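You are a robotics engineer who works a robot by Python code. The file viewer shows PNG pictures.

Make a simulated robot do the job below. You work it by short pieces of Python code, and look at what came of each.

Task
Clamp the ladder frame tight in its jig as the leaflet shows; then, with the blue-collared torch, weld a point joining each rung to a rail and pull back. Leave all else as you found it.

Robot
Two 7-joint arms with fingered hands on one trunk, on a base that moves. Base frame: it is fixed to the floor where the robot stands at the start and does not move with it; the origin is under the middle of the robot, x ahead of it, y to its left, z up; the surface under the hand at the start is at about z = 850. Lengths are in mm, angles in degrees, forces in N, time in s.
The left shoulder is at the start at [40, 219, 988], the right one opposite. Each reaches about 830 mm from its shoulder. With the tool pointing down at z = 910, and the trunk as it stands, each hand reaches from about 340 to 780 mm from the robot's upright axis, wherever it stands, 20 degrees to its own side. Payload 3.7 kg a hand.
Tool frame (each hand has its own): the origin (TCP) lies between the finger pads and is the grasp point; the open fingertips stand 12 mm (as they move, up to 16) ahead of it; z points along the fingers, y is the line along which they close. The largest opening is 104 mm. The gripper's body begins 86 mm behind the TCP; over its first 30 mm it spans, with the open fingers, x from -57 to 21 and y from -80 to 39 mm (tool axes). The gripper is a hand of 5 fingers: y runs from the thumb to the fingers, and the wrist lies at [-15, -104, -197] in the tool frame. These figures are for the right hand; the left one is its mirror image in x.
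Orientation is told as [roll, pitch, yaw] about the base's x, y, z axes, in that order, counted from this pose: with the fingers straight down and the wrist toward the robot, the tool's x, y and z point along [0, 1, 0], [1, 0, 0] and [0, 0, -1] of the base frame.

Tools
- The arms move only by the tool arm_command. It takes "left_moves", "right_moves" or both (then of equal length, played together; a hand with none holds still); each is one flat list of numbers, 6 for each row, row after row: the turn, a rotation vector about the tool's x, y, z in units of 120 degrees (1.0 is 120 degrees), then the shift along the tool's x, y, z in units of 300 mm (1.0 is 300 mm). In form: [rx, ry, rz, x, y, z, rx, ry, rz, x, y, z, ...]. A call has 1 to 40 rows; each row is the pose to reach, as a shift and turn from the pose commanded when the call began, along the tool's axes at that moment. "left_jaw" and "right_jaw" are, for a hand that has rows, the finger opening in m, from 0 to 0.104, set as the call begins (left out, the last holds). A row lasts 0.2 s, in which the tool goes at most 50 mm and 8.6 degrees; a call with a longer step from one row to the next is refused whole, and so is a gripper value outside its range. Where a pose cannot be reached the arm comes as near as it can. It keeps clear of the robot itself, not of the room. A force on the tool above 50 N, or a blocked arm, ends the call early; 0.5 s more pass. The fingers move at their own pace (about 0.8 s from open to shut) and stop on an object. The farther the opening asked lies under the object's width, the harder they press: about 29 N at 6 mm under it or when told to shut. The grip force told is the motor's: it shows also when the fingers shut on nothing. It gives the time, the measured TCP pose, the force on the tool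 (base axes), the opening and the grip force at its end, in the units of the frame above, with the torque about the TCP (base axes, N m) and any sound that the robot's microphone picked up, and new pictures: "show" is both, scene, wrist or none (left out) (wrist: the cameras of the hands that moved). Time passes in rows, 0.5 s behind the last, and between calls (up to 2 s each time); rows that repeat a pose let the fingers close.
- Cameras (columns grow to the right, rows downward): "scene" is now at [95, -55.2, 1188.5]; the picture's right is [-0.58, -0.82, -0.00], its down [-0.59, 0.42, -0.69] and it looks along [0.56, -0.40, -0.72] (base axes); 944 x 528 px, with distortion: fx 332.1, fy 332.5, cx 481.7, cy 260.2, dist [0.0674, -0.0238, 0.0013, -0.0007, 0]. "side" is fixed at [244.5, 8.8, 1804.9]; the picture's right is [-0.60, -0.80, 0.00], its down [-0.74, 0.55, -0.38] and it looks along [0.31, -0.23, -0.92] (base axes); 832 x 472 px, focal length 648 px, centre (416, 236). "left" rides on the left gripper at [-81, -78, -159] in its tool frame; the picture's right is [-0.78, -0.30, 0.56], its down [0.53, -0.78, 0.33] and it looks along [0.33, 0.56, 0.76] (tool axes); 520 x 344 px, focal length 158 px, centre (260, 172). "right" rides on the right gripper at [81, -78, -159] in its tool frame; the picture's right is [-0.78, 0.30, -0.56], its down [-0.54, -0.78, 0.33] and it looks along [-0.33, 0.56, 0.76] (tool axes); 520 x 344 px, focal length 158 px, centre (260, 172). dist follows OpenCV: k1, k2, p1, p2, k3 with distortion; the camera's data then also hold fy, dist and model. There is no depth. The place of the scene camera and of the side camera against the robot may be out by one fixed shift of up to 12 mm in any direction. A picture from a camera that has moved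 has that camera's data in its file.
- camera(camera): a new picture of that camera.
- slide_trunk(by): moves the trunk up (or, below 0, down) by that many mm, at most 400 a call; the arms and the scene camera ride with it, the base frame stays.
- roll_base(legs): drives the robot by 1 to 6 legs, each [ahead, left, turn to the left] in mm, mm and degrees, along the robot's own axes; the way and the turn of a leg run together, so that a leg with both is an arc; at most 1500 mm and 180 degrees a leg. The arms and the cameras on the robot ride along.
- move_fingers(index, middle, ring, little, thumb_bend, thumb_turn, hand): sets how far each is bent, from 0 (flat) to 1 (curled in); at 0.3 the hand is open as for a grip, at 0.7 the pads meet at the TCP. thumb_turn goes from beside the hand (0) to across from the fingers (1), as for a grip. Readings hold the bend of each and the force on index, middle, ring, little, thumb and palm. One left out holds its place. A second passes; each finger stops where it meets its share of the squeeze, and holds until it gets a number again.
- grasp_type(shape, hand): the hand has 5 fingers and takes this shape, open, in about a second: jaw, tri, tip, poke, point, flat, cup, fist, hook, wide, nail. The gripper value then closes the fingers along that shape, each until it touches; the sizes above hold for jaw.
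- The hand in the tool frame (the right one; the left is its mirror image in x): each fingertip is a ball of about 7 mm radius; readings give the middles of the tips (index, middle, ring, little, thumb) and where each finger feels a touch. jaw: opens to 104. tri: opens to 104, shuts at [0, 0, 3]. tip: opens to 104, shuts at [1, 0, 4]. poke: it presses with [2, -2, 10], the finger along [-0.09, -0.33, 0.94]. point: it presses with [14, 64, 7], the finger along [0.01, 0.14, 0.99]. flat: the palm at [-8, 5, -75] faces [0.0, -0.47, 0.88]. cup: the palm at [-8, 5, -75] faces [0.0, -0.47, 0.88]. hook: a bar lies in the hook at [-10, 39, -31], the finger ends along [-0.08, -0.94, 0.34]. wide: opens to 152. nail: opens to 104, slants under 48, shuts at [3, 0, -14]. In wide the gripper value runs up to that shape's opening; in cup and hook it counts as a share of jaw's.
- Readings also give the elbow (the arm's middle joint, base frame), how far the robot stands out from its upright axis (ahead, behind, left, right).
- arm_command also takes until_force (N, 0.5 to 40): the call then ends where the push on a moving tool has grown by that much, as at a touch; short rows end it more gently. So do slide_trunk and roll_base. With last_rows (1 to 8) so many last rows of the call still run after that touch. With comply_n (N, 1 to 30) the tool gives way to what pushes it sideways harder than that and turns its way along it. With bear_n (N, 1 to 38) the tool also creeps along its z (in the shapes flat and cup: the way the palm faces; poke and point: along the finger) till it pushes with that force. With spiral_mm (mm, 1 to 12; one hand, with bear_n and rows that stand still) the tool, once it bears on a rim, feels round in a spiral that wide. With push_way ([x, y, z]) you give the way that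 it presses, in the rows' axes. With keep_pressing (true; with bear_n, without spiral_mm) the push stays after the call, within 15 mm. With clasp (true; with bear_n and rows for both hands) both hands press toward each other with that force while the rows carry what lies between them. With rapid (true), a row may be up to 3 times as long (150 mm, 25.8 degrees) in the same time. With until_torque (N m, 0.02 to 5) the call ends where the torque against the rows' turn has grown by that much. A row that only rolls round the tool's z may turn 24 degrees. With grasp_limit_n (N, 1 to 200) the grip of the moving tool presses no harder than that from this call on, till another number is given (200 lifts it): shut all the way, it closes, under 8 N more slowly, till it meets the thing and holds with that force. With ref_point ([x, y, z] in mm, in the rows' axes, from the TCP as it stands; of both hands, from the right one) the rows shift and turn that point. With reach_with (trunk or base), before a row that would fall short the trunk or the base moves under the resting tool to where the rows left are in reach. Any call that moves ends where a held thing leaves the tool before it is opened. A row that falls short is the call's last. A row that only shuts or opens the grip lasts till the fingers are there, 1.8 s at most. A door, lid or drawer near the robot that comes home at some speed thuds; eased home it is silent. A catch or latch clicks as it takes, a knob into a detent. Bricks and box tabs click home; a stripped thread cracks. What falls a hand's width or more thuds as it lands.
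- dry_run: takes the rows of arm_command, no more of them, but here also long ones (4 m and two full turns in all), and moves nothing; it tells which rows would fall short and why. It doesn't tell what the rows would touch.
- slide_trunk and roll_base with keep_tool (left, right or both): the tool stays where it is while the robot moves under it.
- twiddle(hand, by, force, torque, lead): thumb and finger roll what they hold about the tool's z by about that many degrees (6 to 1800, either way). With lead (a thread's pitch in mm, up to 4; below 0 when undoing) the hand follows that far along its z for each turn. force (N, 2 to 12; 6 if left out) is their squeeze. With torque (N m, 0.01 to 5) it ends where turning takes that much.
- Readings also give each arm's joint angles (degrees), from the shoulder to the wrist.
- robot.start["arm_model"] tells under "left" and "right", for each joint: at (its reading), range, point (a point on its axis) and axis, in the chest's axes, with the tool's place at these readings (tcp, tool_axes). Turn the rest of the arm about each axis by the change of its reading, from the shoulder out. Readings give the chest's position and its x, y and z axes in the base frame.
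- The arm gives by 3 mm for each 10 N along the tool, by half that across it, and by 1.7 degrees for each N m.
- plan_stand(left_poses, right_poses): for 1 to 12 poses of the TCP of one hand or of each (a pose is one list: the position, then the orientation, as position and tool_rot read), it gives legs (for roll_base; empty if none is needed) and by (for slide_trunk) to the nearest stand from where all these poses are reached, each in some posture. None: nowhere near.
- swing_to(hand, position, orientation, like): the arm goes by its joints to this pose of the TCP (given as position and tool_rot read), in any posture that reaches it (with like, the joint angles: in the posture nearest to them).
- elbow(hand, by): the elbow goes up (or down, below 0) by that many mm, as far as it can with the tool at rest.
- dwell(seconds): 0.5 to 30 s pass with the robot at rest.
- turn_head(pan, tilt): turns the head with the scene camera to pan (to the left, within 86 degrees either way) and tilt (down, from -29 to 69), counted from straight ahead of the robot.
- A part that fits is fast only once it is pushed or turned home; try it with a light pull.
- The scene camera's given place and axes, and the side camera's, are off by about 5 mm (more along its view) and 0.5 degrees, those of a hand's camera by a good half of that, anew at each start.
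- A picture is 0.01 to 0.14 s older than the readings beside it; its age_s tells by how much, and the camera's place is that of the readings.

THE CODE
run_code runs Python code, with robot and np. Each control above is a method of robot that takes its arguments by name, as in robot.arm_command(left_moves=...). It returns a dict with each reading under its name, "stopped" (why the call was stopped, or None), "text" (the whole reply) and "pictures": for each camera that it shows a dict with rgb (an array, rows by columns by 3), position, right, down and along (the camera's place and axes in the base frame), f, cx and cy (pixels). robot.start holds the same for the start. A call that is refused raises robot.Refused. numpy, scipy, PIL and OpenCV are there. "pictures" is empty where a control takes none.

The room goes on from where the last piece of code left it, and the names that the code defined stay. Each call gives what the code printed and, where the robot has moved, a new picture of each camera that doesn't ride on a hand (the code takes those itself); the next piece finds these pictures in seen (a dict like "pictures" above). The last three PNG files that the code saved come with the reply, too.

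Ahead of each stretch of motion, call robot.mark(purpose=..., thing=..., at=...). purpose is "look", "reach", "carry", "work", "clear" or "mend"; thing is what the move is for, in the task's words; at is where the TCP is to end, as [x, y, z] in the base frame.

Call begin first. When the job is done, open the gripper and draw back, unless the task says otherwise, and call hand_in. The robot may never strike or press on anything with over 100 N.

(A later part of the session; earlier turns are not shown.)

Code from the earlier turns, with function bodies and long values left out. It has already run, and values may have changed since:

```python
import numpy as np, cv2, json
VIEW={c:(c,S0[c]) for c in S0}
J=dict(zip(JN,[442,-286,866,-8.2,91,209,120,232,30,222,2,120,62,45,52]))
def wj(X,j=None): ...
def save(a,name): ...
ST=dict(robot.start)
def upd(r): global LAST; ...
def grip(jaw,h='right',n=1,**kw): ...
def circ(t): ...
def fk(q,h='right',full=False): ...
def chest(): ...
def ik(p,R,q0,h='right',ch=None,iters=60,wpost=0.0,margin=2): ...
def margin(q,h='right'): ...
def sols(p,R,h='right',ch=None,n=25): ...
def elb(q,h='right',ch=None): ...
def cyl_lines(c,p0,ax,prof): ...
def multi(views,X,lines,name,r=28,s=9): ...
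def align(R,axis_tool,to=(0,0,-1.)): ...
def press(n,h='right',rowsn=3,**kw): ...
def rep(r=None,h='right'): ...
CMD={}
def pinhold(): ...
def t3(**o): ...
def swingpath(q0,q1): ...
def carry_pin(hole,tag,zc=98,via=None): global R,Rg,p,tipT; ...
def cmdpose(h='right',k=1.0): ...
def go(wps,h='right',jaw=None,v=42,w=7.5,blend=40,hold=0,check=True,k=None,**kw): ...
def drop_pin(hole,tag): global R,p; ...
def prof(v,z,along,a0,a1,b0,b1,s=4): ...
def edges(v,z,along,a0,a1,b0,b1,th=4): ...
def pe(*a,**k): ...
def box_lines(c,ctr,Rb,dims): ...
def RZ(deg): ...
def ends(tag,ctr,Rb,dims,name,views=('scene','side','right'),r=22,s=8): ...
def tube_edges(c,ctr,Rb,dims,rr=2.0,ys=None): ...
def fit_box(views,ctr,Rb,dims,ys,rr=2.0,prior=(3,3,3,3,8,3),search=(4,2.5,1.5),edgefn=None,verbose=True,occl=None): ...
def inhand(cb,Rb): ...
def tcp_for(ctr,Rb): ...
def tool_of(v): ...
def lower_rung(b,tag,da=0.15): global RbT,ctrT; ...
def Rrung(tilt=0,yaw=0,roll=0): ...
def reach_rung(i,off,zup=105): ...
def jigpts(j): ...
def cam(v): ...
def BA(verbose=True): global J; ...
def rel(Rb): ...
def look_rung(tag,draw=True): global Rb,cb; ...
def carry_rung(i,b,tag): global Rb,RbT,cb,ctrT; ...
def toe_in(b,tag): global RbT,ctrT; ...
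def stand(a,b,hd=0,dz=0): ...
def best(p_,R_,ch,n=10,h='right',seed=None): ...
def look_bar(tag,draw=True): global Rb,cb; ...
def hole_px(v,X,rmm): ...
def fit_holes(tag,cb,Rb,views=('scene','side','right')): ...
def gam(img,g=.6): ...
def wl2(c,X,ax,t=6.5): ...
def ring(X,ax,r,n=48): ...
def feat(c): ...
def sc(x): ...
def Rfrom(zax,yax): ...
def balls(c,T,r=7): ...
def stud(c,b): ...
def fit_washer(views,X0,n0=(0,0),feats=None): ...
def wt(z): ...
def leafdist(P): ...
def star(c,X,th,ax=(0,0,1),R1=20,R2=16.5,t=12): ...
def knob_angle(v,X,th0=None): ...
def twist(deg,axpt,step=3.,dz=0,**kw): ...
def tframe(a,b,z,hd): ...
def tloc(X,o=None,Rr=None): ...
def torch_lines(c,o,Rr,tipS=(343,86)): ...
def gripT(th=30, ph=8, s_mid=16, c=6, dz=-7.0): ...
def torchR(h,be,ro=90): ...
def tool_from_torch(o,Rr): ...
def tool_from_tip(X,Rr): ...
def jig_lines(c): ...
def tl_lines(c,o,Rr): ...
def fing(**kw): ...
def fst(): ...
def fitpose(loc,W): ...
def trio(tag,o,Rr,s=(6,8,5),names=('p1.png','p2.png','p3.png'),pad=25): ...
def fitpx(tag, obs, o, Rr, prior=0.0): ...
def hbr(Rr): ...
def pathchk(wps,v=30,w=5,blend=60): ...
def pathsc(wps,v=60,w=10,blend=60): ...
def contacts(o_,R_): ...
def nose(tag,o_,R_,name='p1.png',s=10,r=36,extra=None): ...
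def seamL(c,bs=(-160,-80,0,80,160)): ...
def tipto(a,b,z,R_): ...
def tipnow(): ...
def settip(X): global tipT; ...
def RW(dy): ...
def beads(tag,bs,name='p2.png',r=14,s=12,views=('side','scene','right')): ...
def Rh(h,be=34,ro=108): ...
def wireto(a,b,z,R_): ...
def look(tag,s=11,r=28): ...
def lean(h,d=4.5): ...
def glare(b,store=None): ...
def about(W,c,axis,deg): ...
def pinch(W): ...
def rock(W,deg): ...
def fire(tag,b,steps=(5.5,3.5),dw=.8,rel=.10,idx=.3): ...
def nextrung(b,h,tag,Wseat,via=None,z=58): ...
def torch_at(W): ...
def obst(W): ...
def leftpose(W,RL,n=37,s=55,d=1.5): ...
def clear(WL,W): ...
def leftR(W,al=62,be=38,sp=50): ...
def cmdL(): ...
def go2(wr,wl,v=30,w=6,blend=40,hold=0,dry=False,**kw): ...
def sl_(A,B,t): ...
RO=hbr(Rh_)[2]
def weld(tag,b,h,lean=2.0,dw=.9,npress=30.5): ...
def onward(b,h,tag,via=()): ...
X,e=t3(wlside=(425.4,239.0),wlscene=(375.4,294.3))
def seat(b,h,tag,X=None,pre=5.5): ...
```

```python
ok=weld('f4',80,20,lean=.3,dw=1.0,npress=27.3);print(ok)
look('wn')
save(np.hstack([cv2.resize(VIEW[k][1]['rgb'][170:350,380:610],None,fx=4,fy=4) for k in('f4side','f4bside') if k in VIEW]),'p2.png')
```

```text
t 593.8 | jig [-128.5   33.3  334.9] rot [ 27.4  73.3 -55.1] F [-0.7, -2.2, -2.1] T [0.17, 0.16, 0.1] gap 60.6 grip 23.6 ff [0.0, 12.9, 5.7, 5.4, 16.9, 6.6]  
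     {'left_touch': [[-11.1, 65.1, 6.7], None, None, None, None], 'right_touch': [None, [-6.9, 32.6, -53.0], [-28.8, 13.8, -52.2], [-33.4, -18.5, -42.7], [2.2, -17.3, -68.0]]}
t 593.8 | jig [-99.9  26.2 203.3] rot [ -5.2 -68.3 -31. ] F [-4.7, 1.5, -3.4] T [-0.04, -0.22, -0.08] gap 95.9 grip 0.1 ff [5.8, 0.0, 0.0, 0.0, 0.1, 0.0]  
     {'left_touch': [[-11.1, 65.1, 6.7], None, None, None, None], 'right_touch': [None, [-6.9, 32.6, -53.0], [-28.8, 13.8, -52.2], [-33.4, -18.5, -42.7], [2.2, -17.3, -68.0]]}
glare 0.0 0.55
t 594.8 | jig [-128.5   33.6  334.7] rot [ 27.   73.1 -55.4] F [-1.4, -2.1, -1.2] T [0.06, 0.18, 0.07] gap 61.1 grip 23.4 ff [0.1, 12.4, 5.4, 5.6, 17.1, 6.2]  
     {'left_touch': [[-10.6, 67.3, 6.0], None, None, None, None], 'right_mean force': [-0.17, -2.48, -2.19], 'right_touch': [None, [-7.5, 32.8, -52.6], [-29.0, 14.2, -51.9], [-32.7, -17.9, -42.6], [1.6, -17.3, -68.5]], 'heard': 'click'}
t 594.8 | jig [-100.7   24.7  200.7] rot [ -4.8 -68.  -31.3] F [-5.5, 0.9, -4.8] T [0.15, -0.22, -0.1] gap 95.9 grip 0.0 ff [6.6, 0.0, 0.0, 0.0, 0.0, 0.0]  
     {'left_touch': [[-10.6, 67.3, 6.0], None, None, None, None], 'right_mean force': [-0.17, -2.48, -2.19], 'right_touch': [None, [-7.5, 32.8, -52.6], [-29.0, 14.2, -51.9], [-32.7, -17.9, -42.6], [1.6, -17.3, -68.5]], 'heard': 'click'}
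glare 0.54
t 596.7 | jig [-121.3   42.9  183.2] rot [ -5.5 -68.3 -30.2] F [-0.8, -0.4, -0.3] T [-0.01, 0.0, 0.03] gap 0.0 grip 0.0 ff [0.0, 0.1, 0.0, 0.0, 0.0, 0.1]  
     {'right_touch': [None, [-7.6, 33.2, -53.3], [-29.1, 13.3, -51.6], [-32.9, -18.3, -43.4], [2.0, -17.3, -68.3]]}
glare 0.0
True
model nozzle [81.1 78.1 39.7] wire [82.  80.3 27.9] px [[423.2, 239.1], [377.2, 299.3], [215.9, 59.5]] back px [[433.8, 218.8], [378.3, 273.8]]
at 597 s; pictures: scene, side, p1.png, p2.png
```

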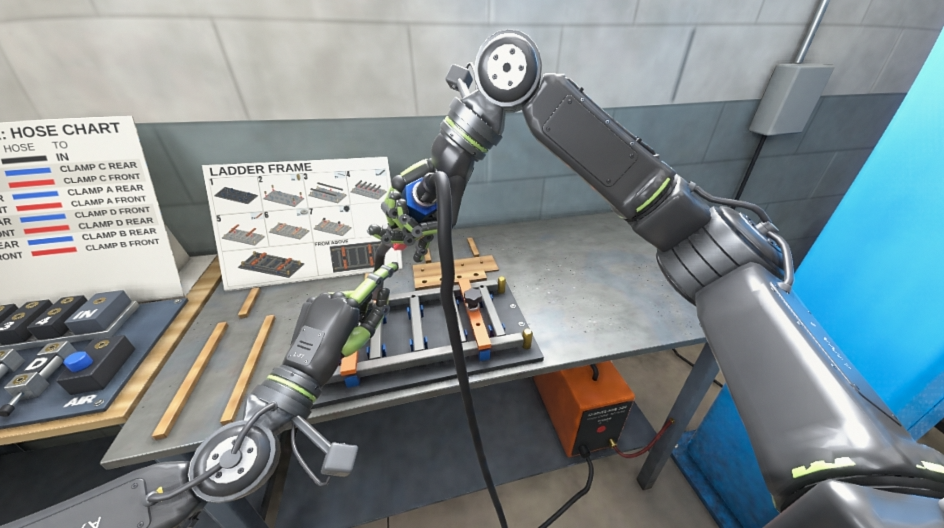

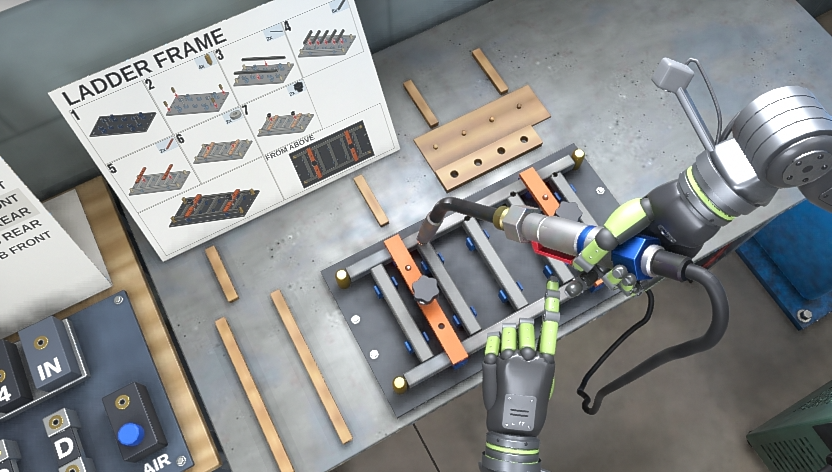

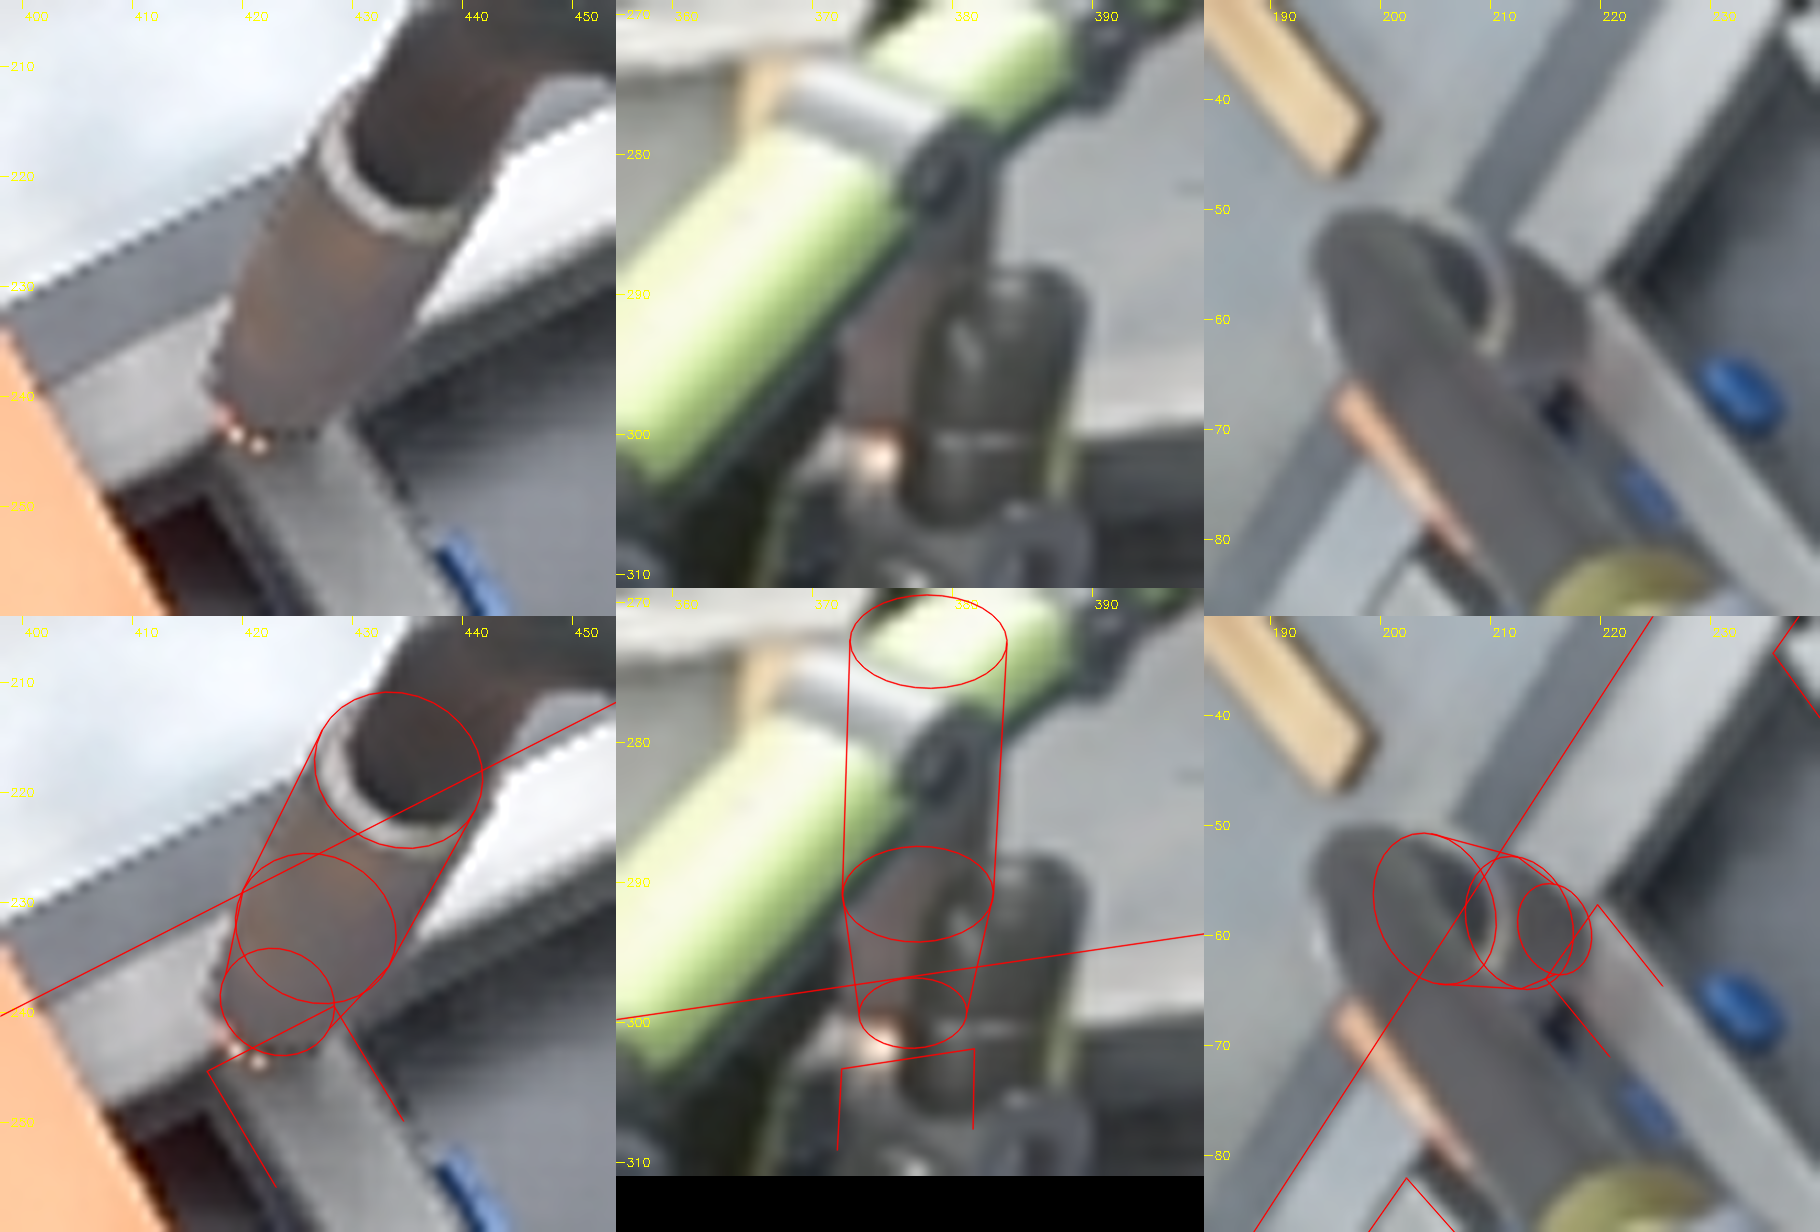

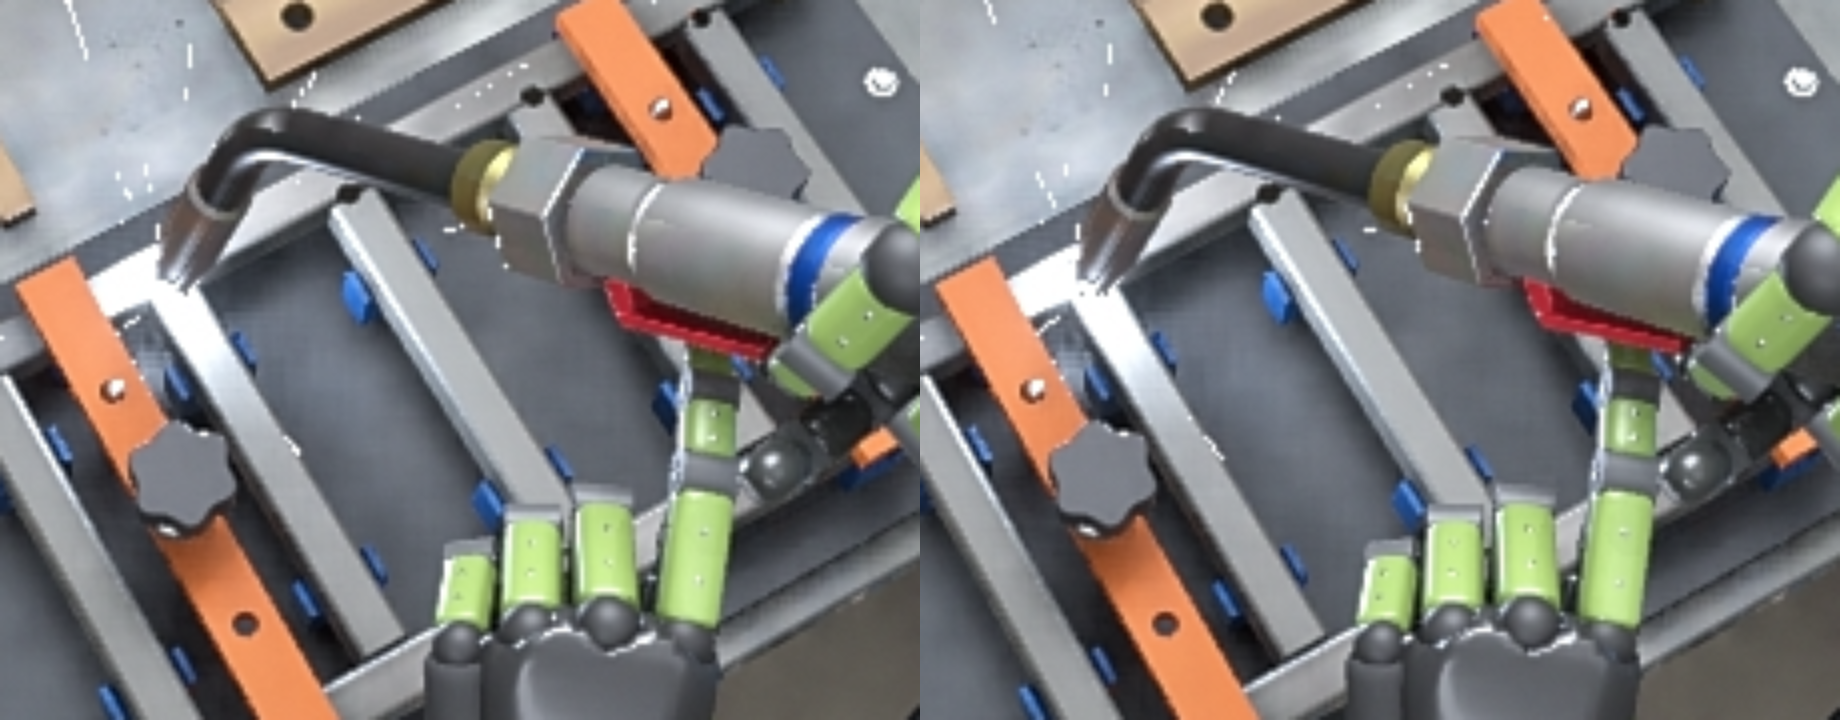

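```python
onward(160,25,'wo',via=[wireto(74,100,66,Rh(21,40,RO)),wireto(74,143,66,Rh(24,40,RO))])
beads('wo',[-80,0,80],s=20,views=('side','right'))
```

```text
t 599.8 | jig [-131.8   98.4  354.7] rot [ 28.5  73.5 -49.6] F [-0.2, -0.3, -12.0] T [0.48, 0.16, -0.02] gap 60.8 grip 25.4 ff [0.0, 15.8, 6.8, 6.2, 16.0, 5.7]  
     {'right_mean force': [-0.03, -0.36, -10.88], 'right_touch': [None, [-7.3, 34.3, -52.8], [-29.1, 14.5, -52.6], [-32.4, -18.0, -43.4], [2.2, -16.8, -69.0]]}
t 599.8 | jig [-130.9  140.7  183.9] rot [ -5.8 -68.2 -30. ] F [-0.5, -0.6, -0.3] T [-0.01, 0.04, 0.0] gap 0.0 grip 0.0 ff [0.0, 0.0, 0.0, 0.0, 0.1, 0.0]  
     {'right_mean force': [-0.03, -0.36, -10.88], 'right_touch': [None, [-7.3, 34.3, -52.8], [-29.1, 14.5, -52.6], [-32.4, -18.0, -43.4], [2.2, -16.8, -69.0]]}
   bend [0.0, 0.67, 0.89, 0.88, 0.89, 0.94] tips [[9.7, 99.8, -30.0], [-11.2, 13.0, 2.1], [-22.7, -24.9, -37.7], [-34.8, -20.1, -41.8], [6.2, 25.5, -23.2]]
   touch [None, [-7.3, 34.3, -52.8], [-29.1, 14.5, -52.6], [-32.4, -18.0, -43.4], [2.2, -16.8, -69.0]]
model nozzle [ 74.3 157.7  59.8] wire [ 75. 160.  48.] px [[377.7, 262.2], [336.3, 300.6], [217.3, 59.5]] back px [[385.2, 242.0], [335.3, 273.4]]
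at 600 s; pictures: scene, side, p1.png, p2.png
```

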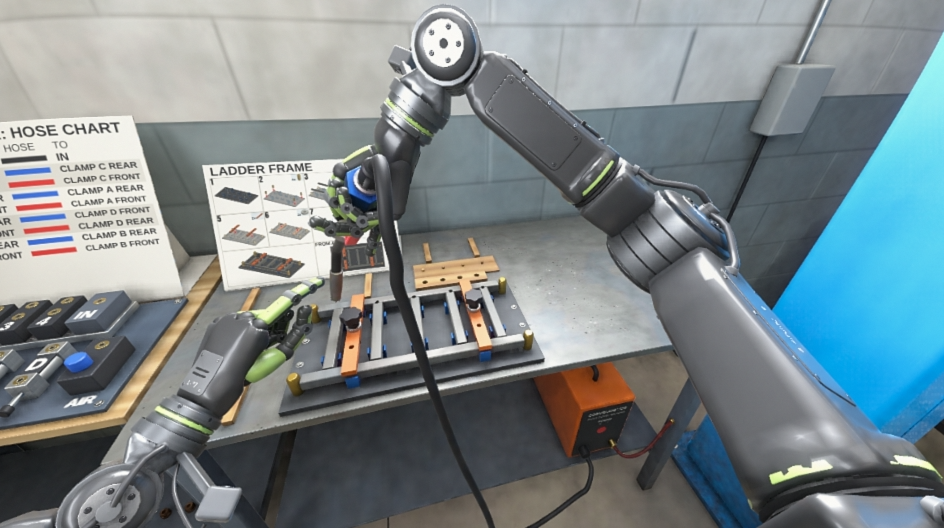

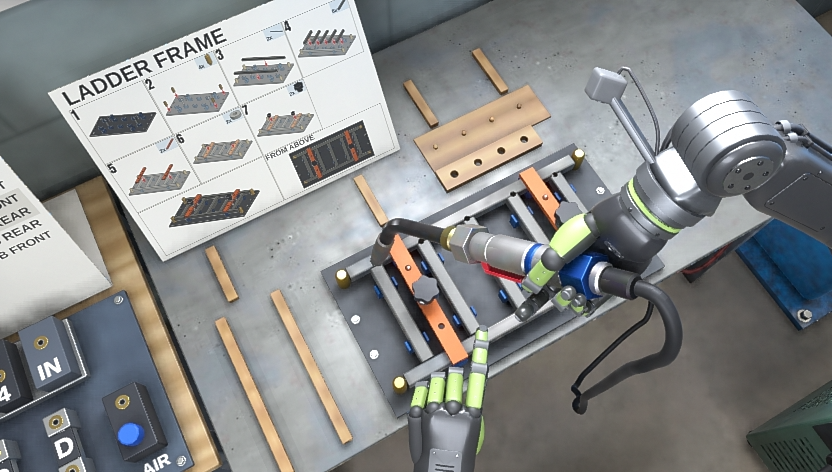

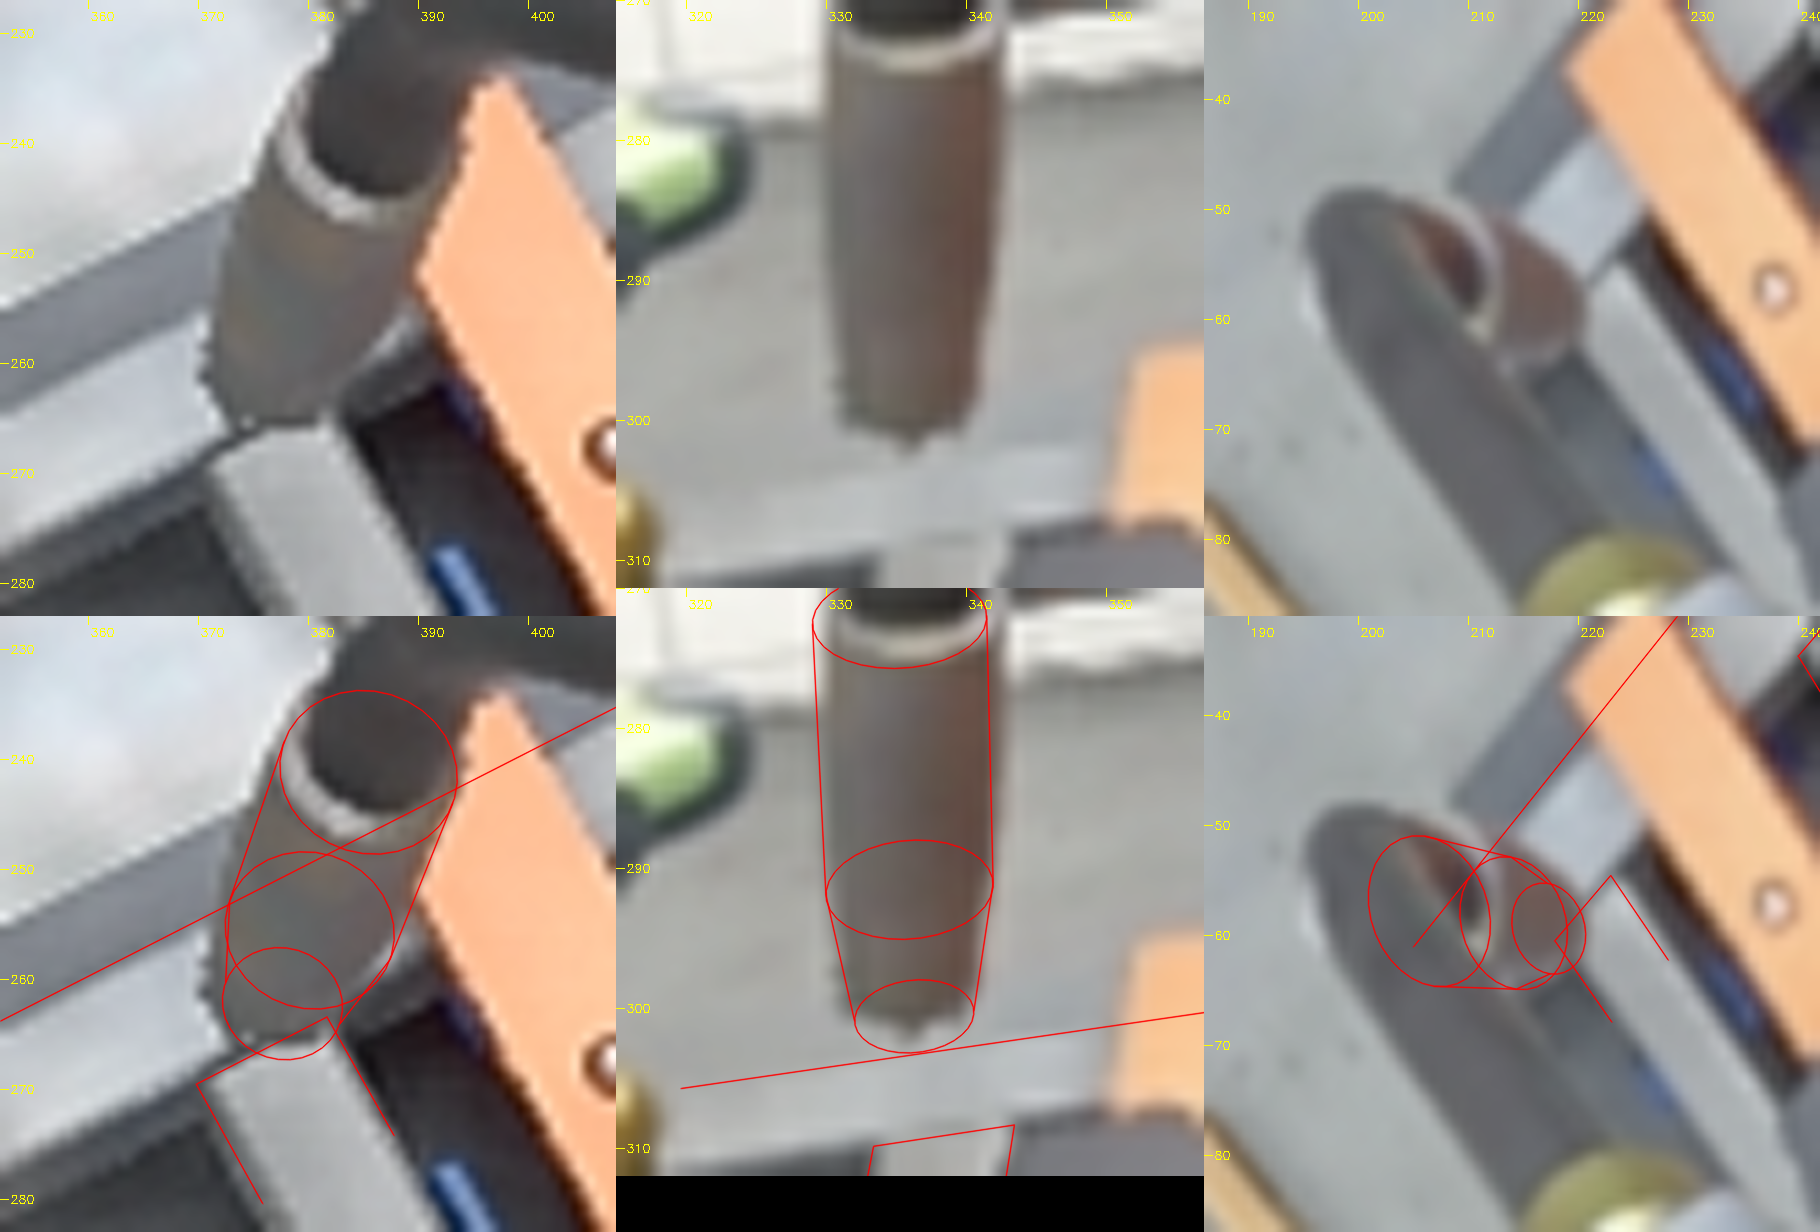

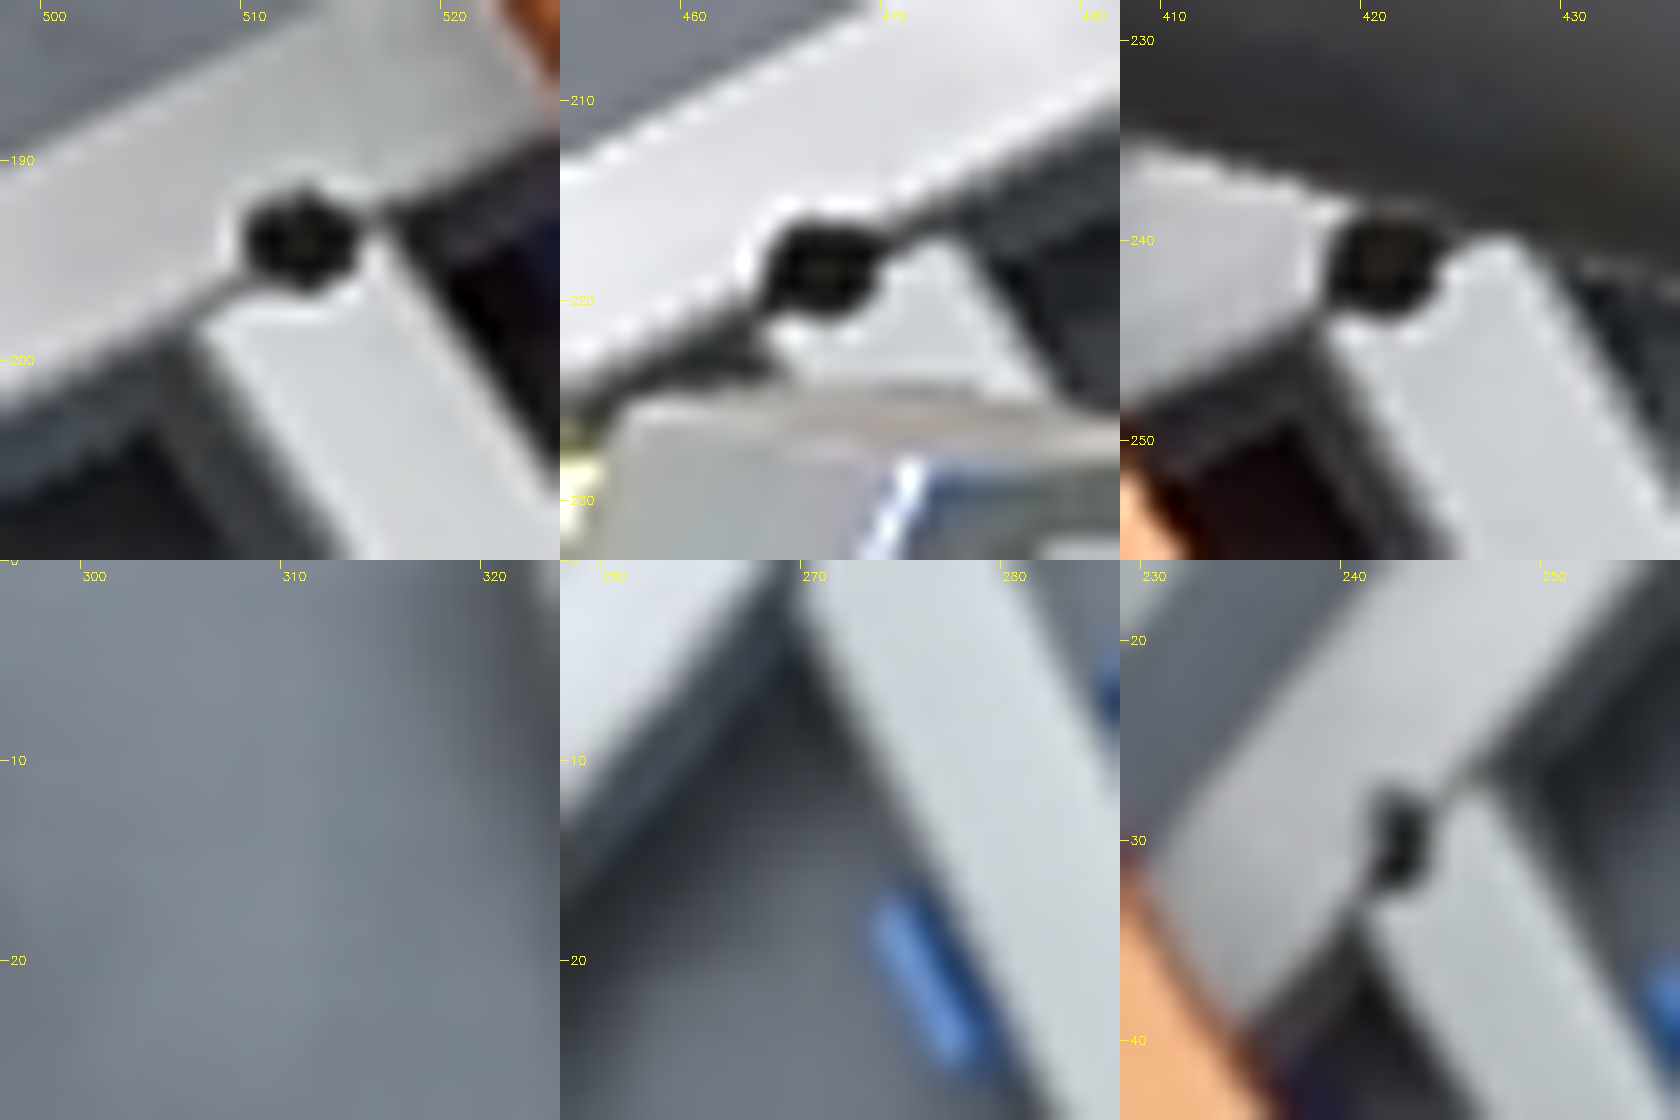

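```python
X,e=t3(woside=(377.0,260.8),woscene=(336.0,299.0));print(wj(X),e)
def seat(b,h,tag,X=None,pre=5.5):
    if X is not None: settip(X)
    R_=Rh(h,40,RO);hd=np.radians(h+4);u=np.array([.57*np.cos(hd),.57*np.sin(hd),-.82]);c=np.array([78.3,b-2.5,32.2])
    r=go([wireto(*(c-u*6),R_),wireto(*(c+u*pre),R_)],v=4,w=2,blend=4,k=0,hold=2);fst()
    look(tag)
seat(160,25,'wp',X)
```

```text
[ 75.64 157.84  62.89] [array([ 0., -0.]), array([-0.,  0.])]
t 602.1 | jig [-129.9   95.9  334.6] rot [ 28.6  73.4 -49.8] F [-3.3, -1.8, -5.5] T [0.22, 0.14, -0.12] gap 60.8 grip 23.7 ff [0.0, 14.1, 5.7, 5.6, 16.1, 6.5]  
     {'right_mean force': [-3.78, -1.72, -5.37], 'right_touch': [None, [-6.8, 32.5, -53.4], [-28.8, 14.3, -51.8], [-32.6, -17.5, -43.6], [1.0, -17.0, -67.6]]}
   bend [0.0, 0.67, 0.89, 0.88, 0.89, 0.94] tips [[9.7, 99.8, -30.0], [-11.2, 13.0, 2.1], [-22.7, -24.9, -37.7], [-34.8, -20.1, -41.8], [6.2, 25.5, -23.2]]
   touch [None, [-6.8, 32.5, -53.4], [-28.8, 14.3, -51.8], [-32.6, -17.5, -43.6], [1.0, -17.0, -67.6]]
model nozzle [ 80.3 156.7  39.4] wire [ 81.  159.   27.7] px [[377.2, 263.3], [339.2, 306.1], [216.0, 59.4]] back px [[384.5, 243.6], [338.5, 279.8]]
at 602 s; pictures: scene, side, p1.png
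```

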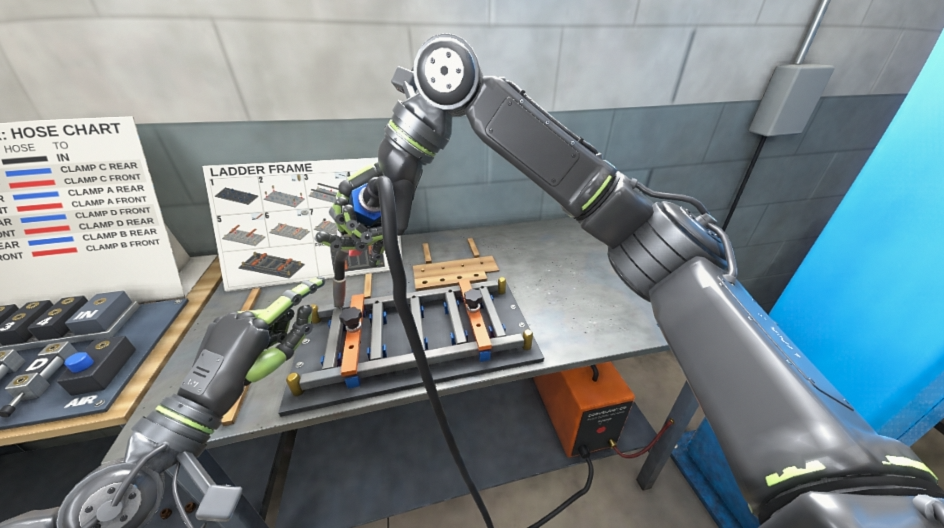

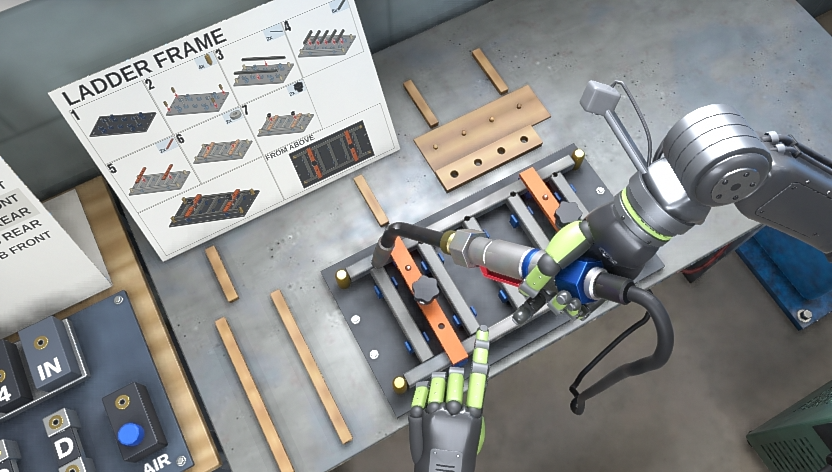

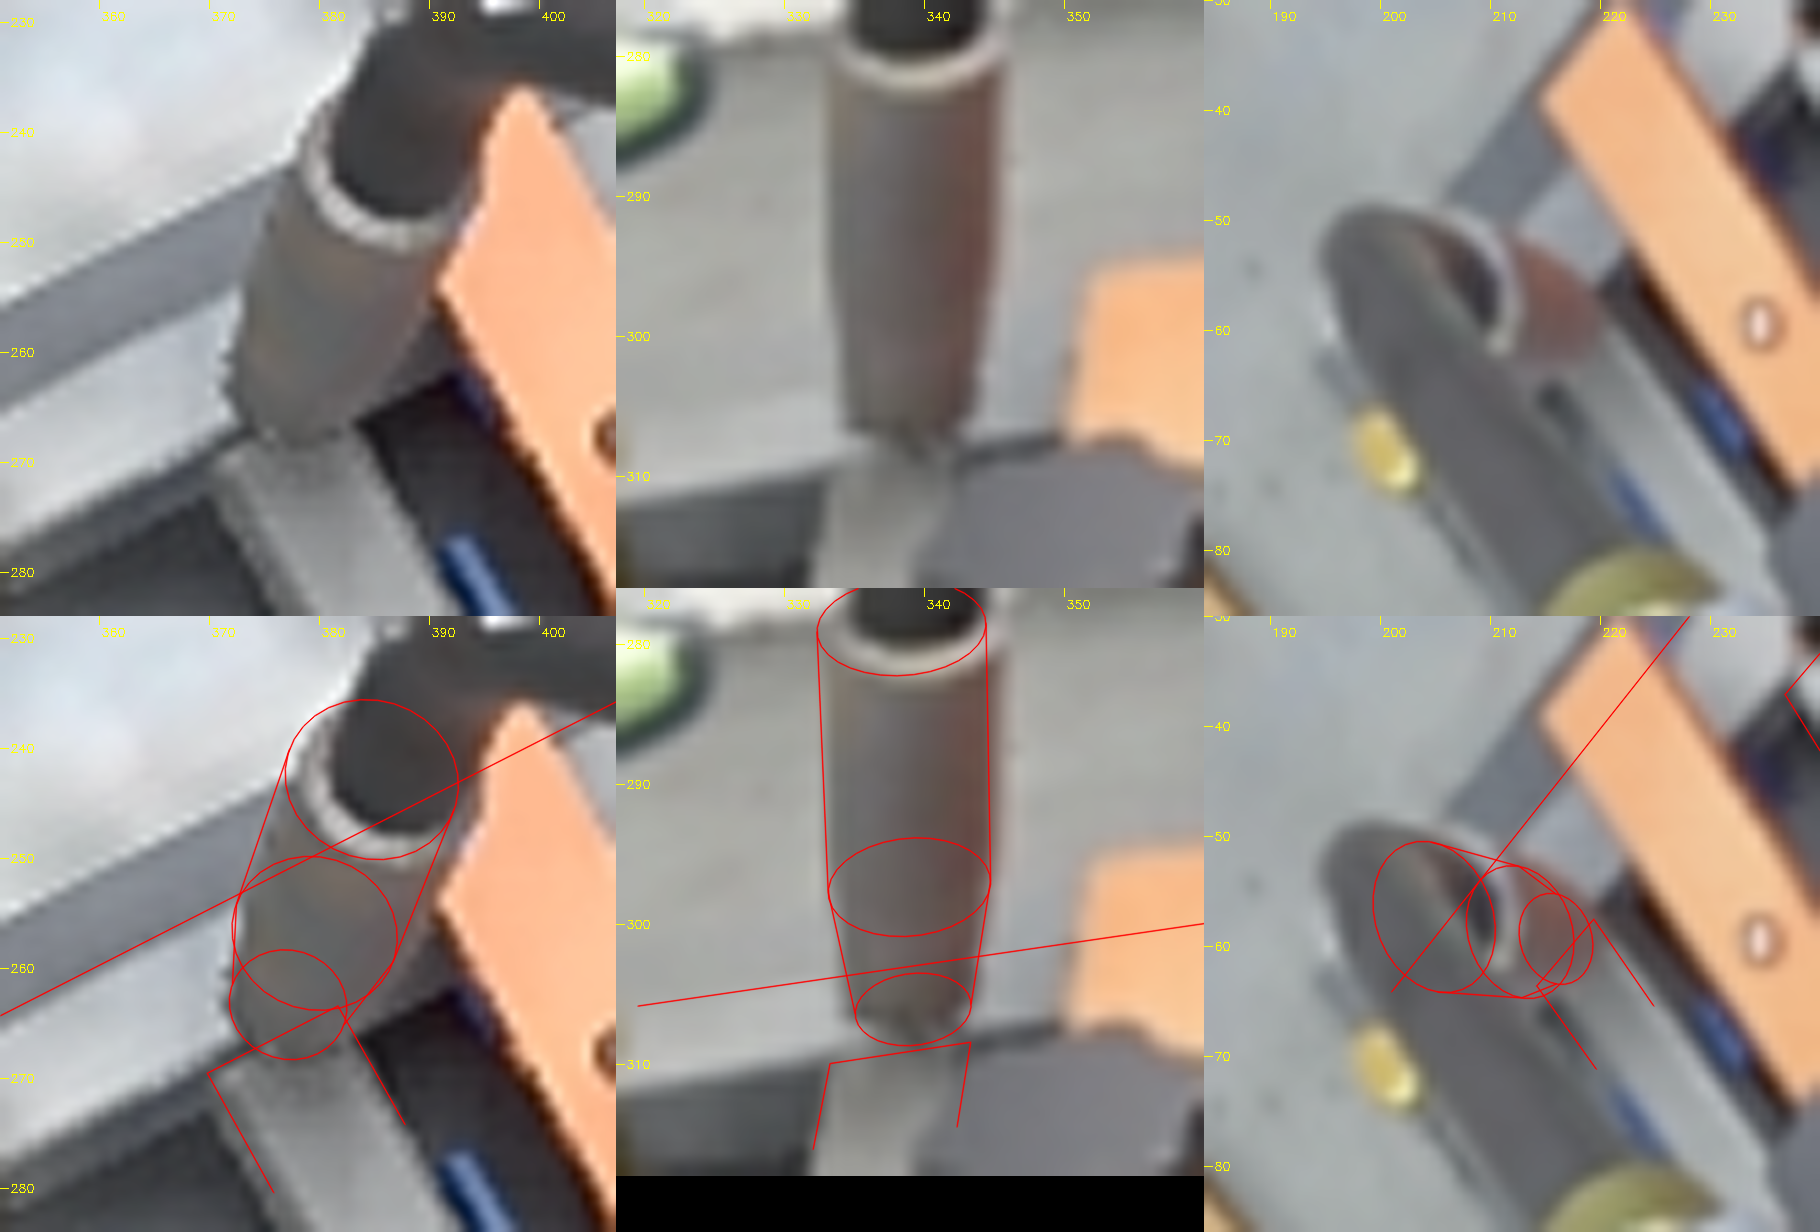

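```python
ok=weld('f5',160,25,lean=.2,dw=1.0,npress=27.0);print(ok)
look('wq')
save(np.hstack([cv2.resize(VIEW[k][1]['rgb'][190:370,330:560],None,fx=4,fy=4) for k in('f5side','f5bside') if k in VIEW]),'p2.png')
```

```text
t 604.6 | jig [-128.4   94.4  333.8] rot [ 28.2  73.2 -49.9] F [-1.0, -3.0, -2.0] T [0.09, 0.18, 0.1] gap 60.4 grip 24.2 ff [0.1, 13.1, 5.4, 5.5, 17.3, 7.1]  
     {'left_touch': [[-11.9, 64.2, 7.3], None, None, None, None], 'right_touch': [None, [-6.8, 33.4, -53.9], [-29.3, 13.5, -51.9], [-32.7, -18.4, -42.1], [2.3, -17.1, -68.1]]}
t 604.6 | jig [-93.8  91.6 198. ] rot [ -5.1 -68.3 -31.1] F [-4.2, 0.5, -2.8] T [0.03, -0.21, -0.08] gap 95.7 grip 0.0 ff [5.1, 0.0, 0.0, 0.0, 0.1, 0.0]  
     {'left_touch': [[-11.9, 64.2, 7.3], None, None, None, None], 'right_touch': [None, [-6.8, 33.4, -53.9], [-29.3, 13.5, -51.9], [-32.7, -18.4, -42.1], [2.3, -17.1, -68.1]]}
glare 0.0 0.0
t 605.5 | jig [-93.4  91.2 198.5] rot [ -4.  -68.1 -32.2] F [-8.2, -0.1, -4.6] T [0.13, -0.39, -0.25] gap 95.7 grip 0.1 ff [9.5, 0.0, 0.1, 0.0, 0.0, 0.0]  
     {'left_touch': [[-10.5, 64.7, 6.1], None, None, None, None], 'right_touch': [None, [-7.4, 33.0, -53.5], [-28.3, 13.7, -52.8], [-33.0, -19.3, -43.2], [2.0, -16.1, -68.3]], 'heard': 'click'}
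glare 0.56
t 606.5 | jig [-127.2   94.7  333.7] rot [ 26.6  72.7 -50.8] F [1.6, -3.8, 3.6] T [-0.11, 0.24, 0.31] gap 61.0 grip 23.6 ff [0.0, 10.7, 4.6, 5.0, 18.3, 8.1]  
     {'left_touch': [[-11.4, 67.6, 5.8], None, None, None, None], 'right_mean force': [1.03, -2.43, 1.69], 'right_touch': [None, [-6.9, 32.6, -53.0], [-29.5, 13.7, -51.9], [-33.3, -19.4, -42.9], [1.7, -16.5, -68.1]]}
t 606.5 | jig [-93.2  91.3 196.9] rot [ -3.9 -68.  -32.5] F [-8.6, 1.7, -9.2] T [0.16, -0.44, -0.24] gap 0.0 grip 0.0 ff [13.1, 0.0, 0.1, 0.0, 0.0, 0.0]  
     {'left_touch': [[-11.4, 67.6, 5.8], None, None, None, None], 'right_mean force': [1.03, -2.43, 1.69], 'right_touch': [None, [-6.9, 32.6, -53.0], [-29.5, 13.7, -51.9], [-33.3, -19.4, -42.9], [1.7, -16.5, -68.1]]}
glare 0.56
t 608.0 | jig [-117.   103.8  178.9] rot [ -5.7 -68.2 -30.2] F [0.0, 0.7, -0.1] T [-0.01, -0.01, 0.0] gap 95.8 grip 0.0 ff [0.0, 0.0, 0.0, 0.0, 0.0, 0.1]  
     {'right_touch': [None, [-6.8, 33.3, -53.5], [-29.2, 14.0, -51.0], [-32.8, -18.6, -43.0], [1.8, -17.2, -67.6]]}
glare 0.0
True
model nozzle [ 80.4 156.7  39.3] wire [ 81.1 159.1  27.5] px [[377.1, 263.3], [338.8, 304.9], [214.4, 59.6]] back px [[384.4, 243.6], [338.0, 278.6]]
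at 608 s; pictures: scene, side, p1.png, p2.png
```

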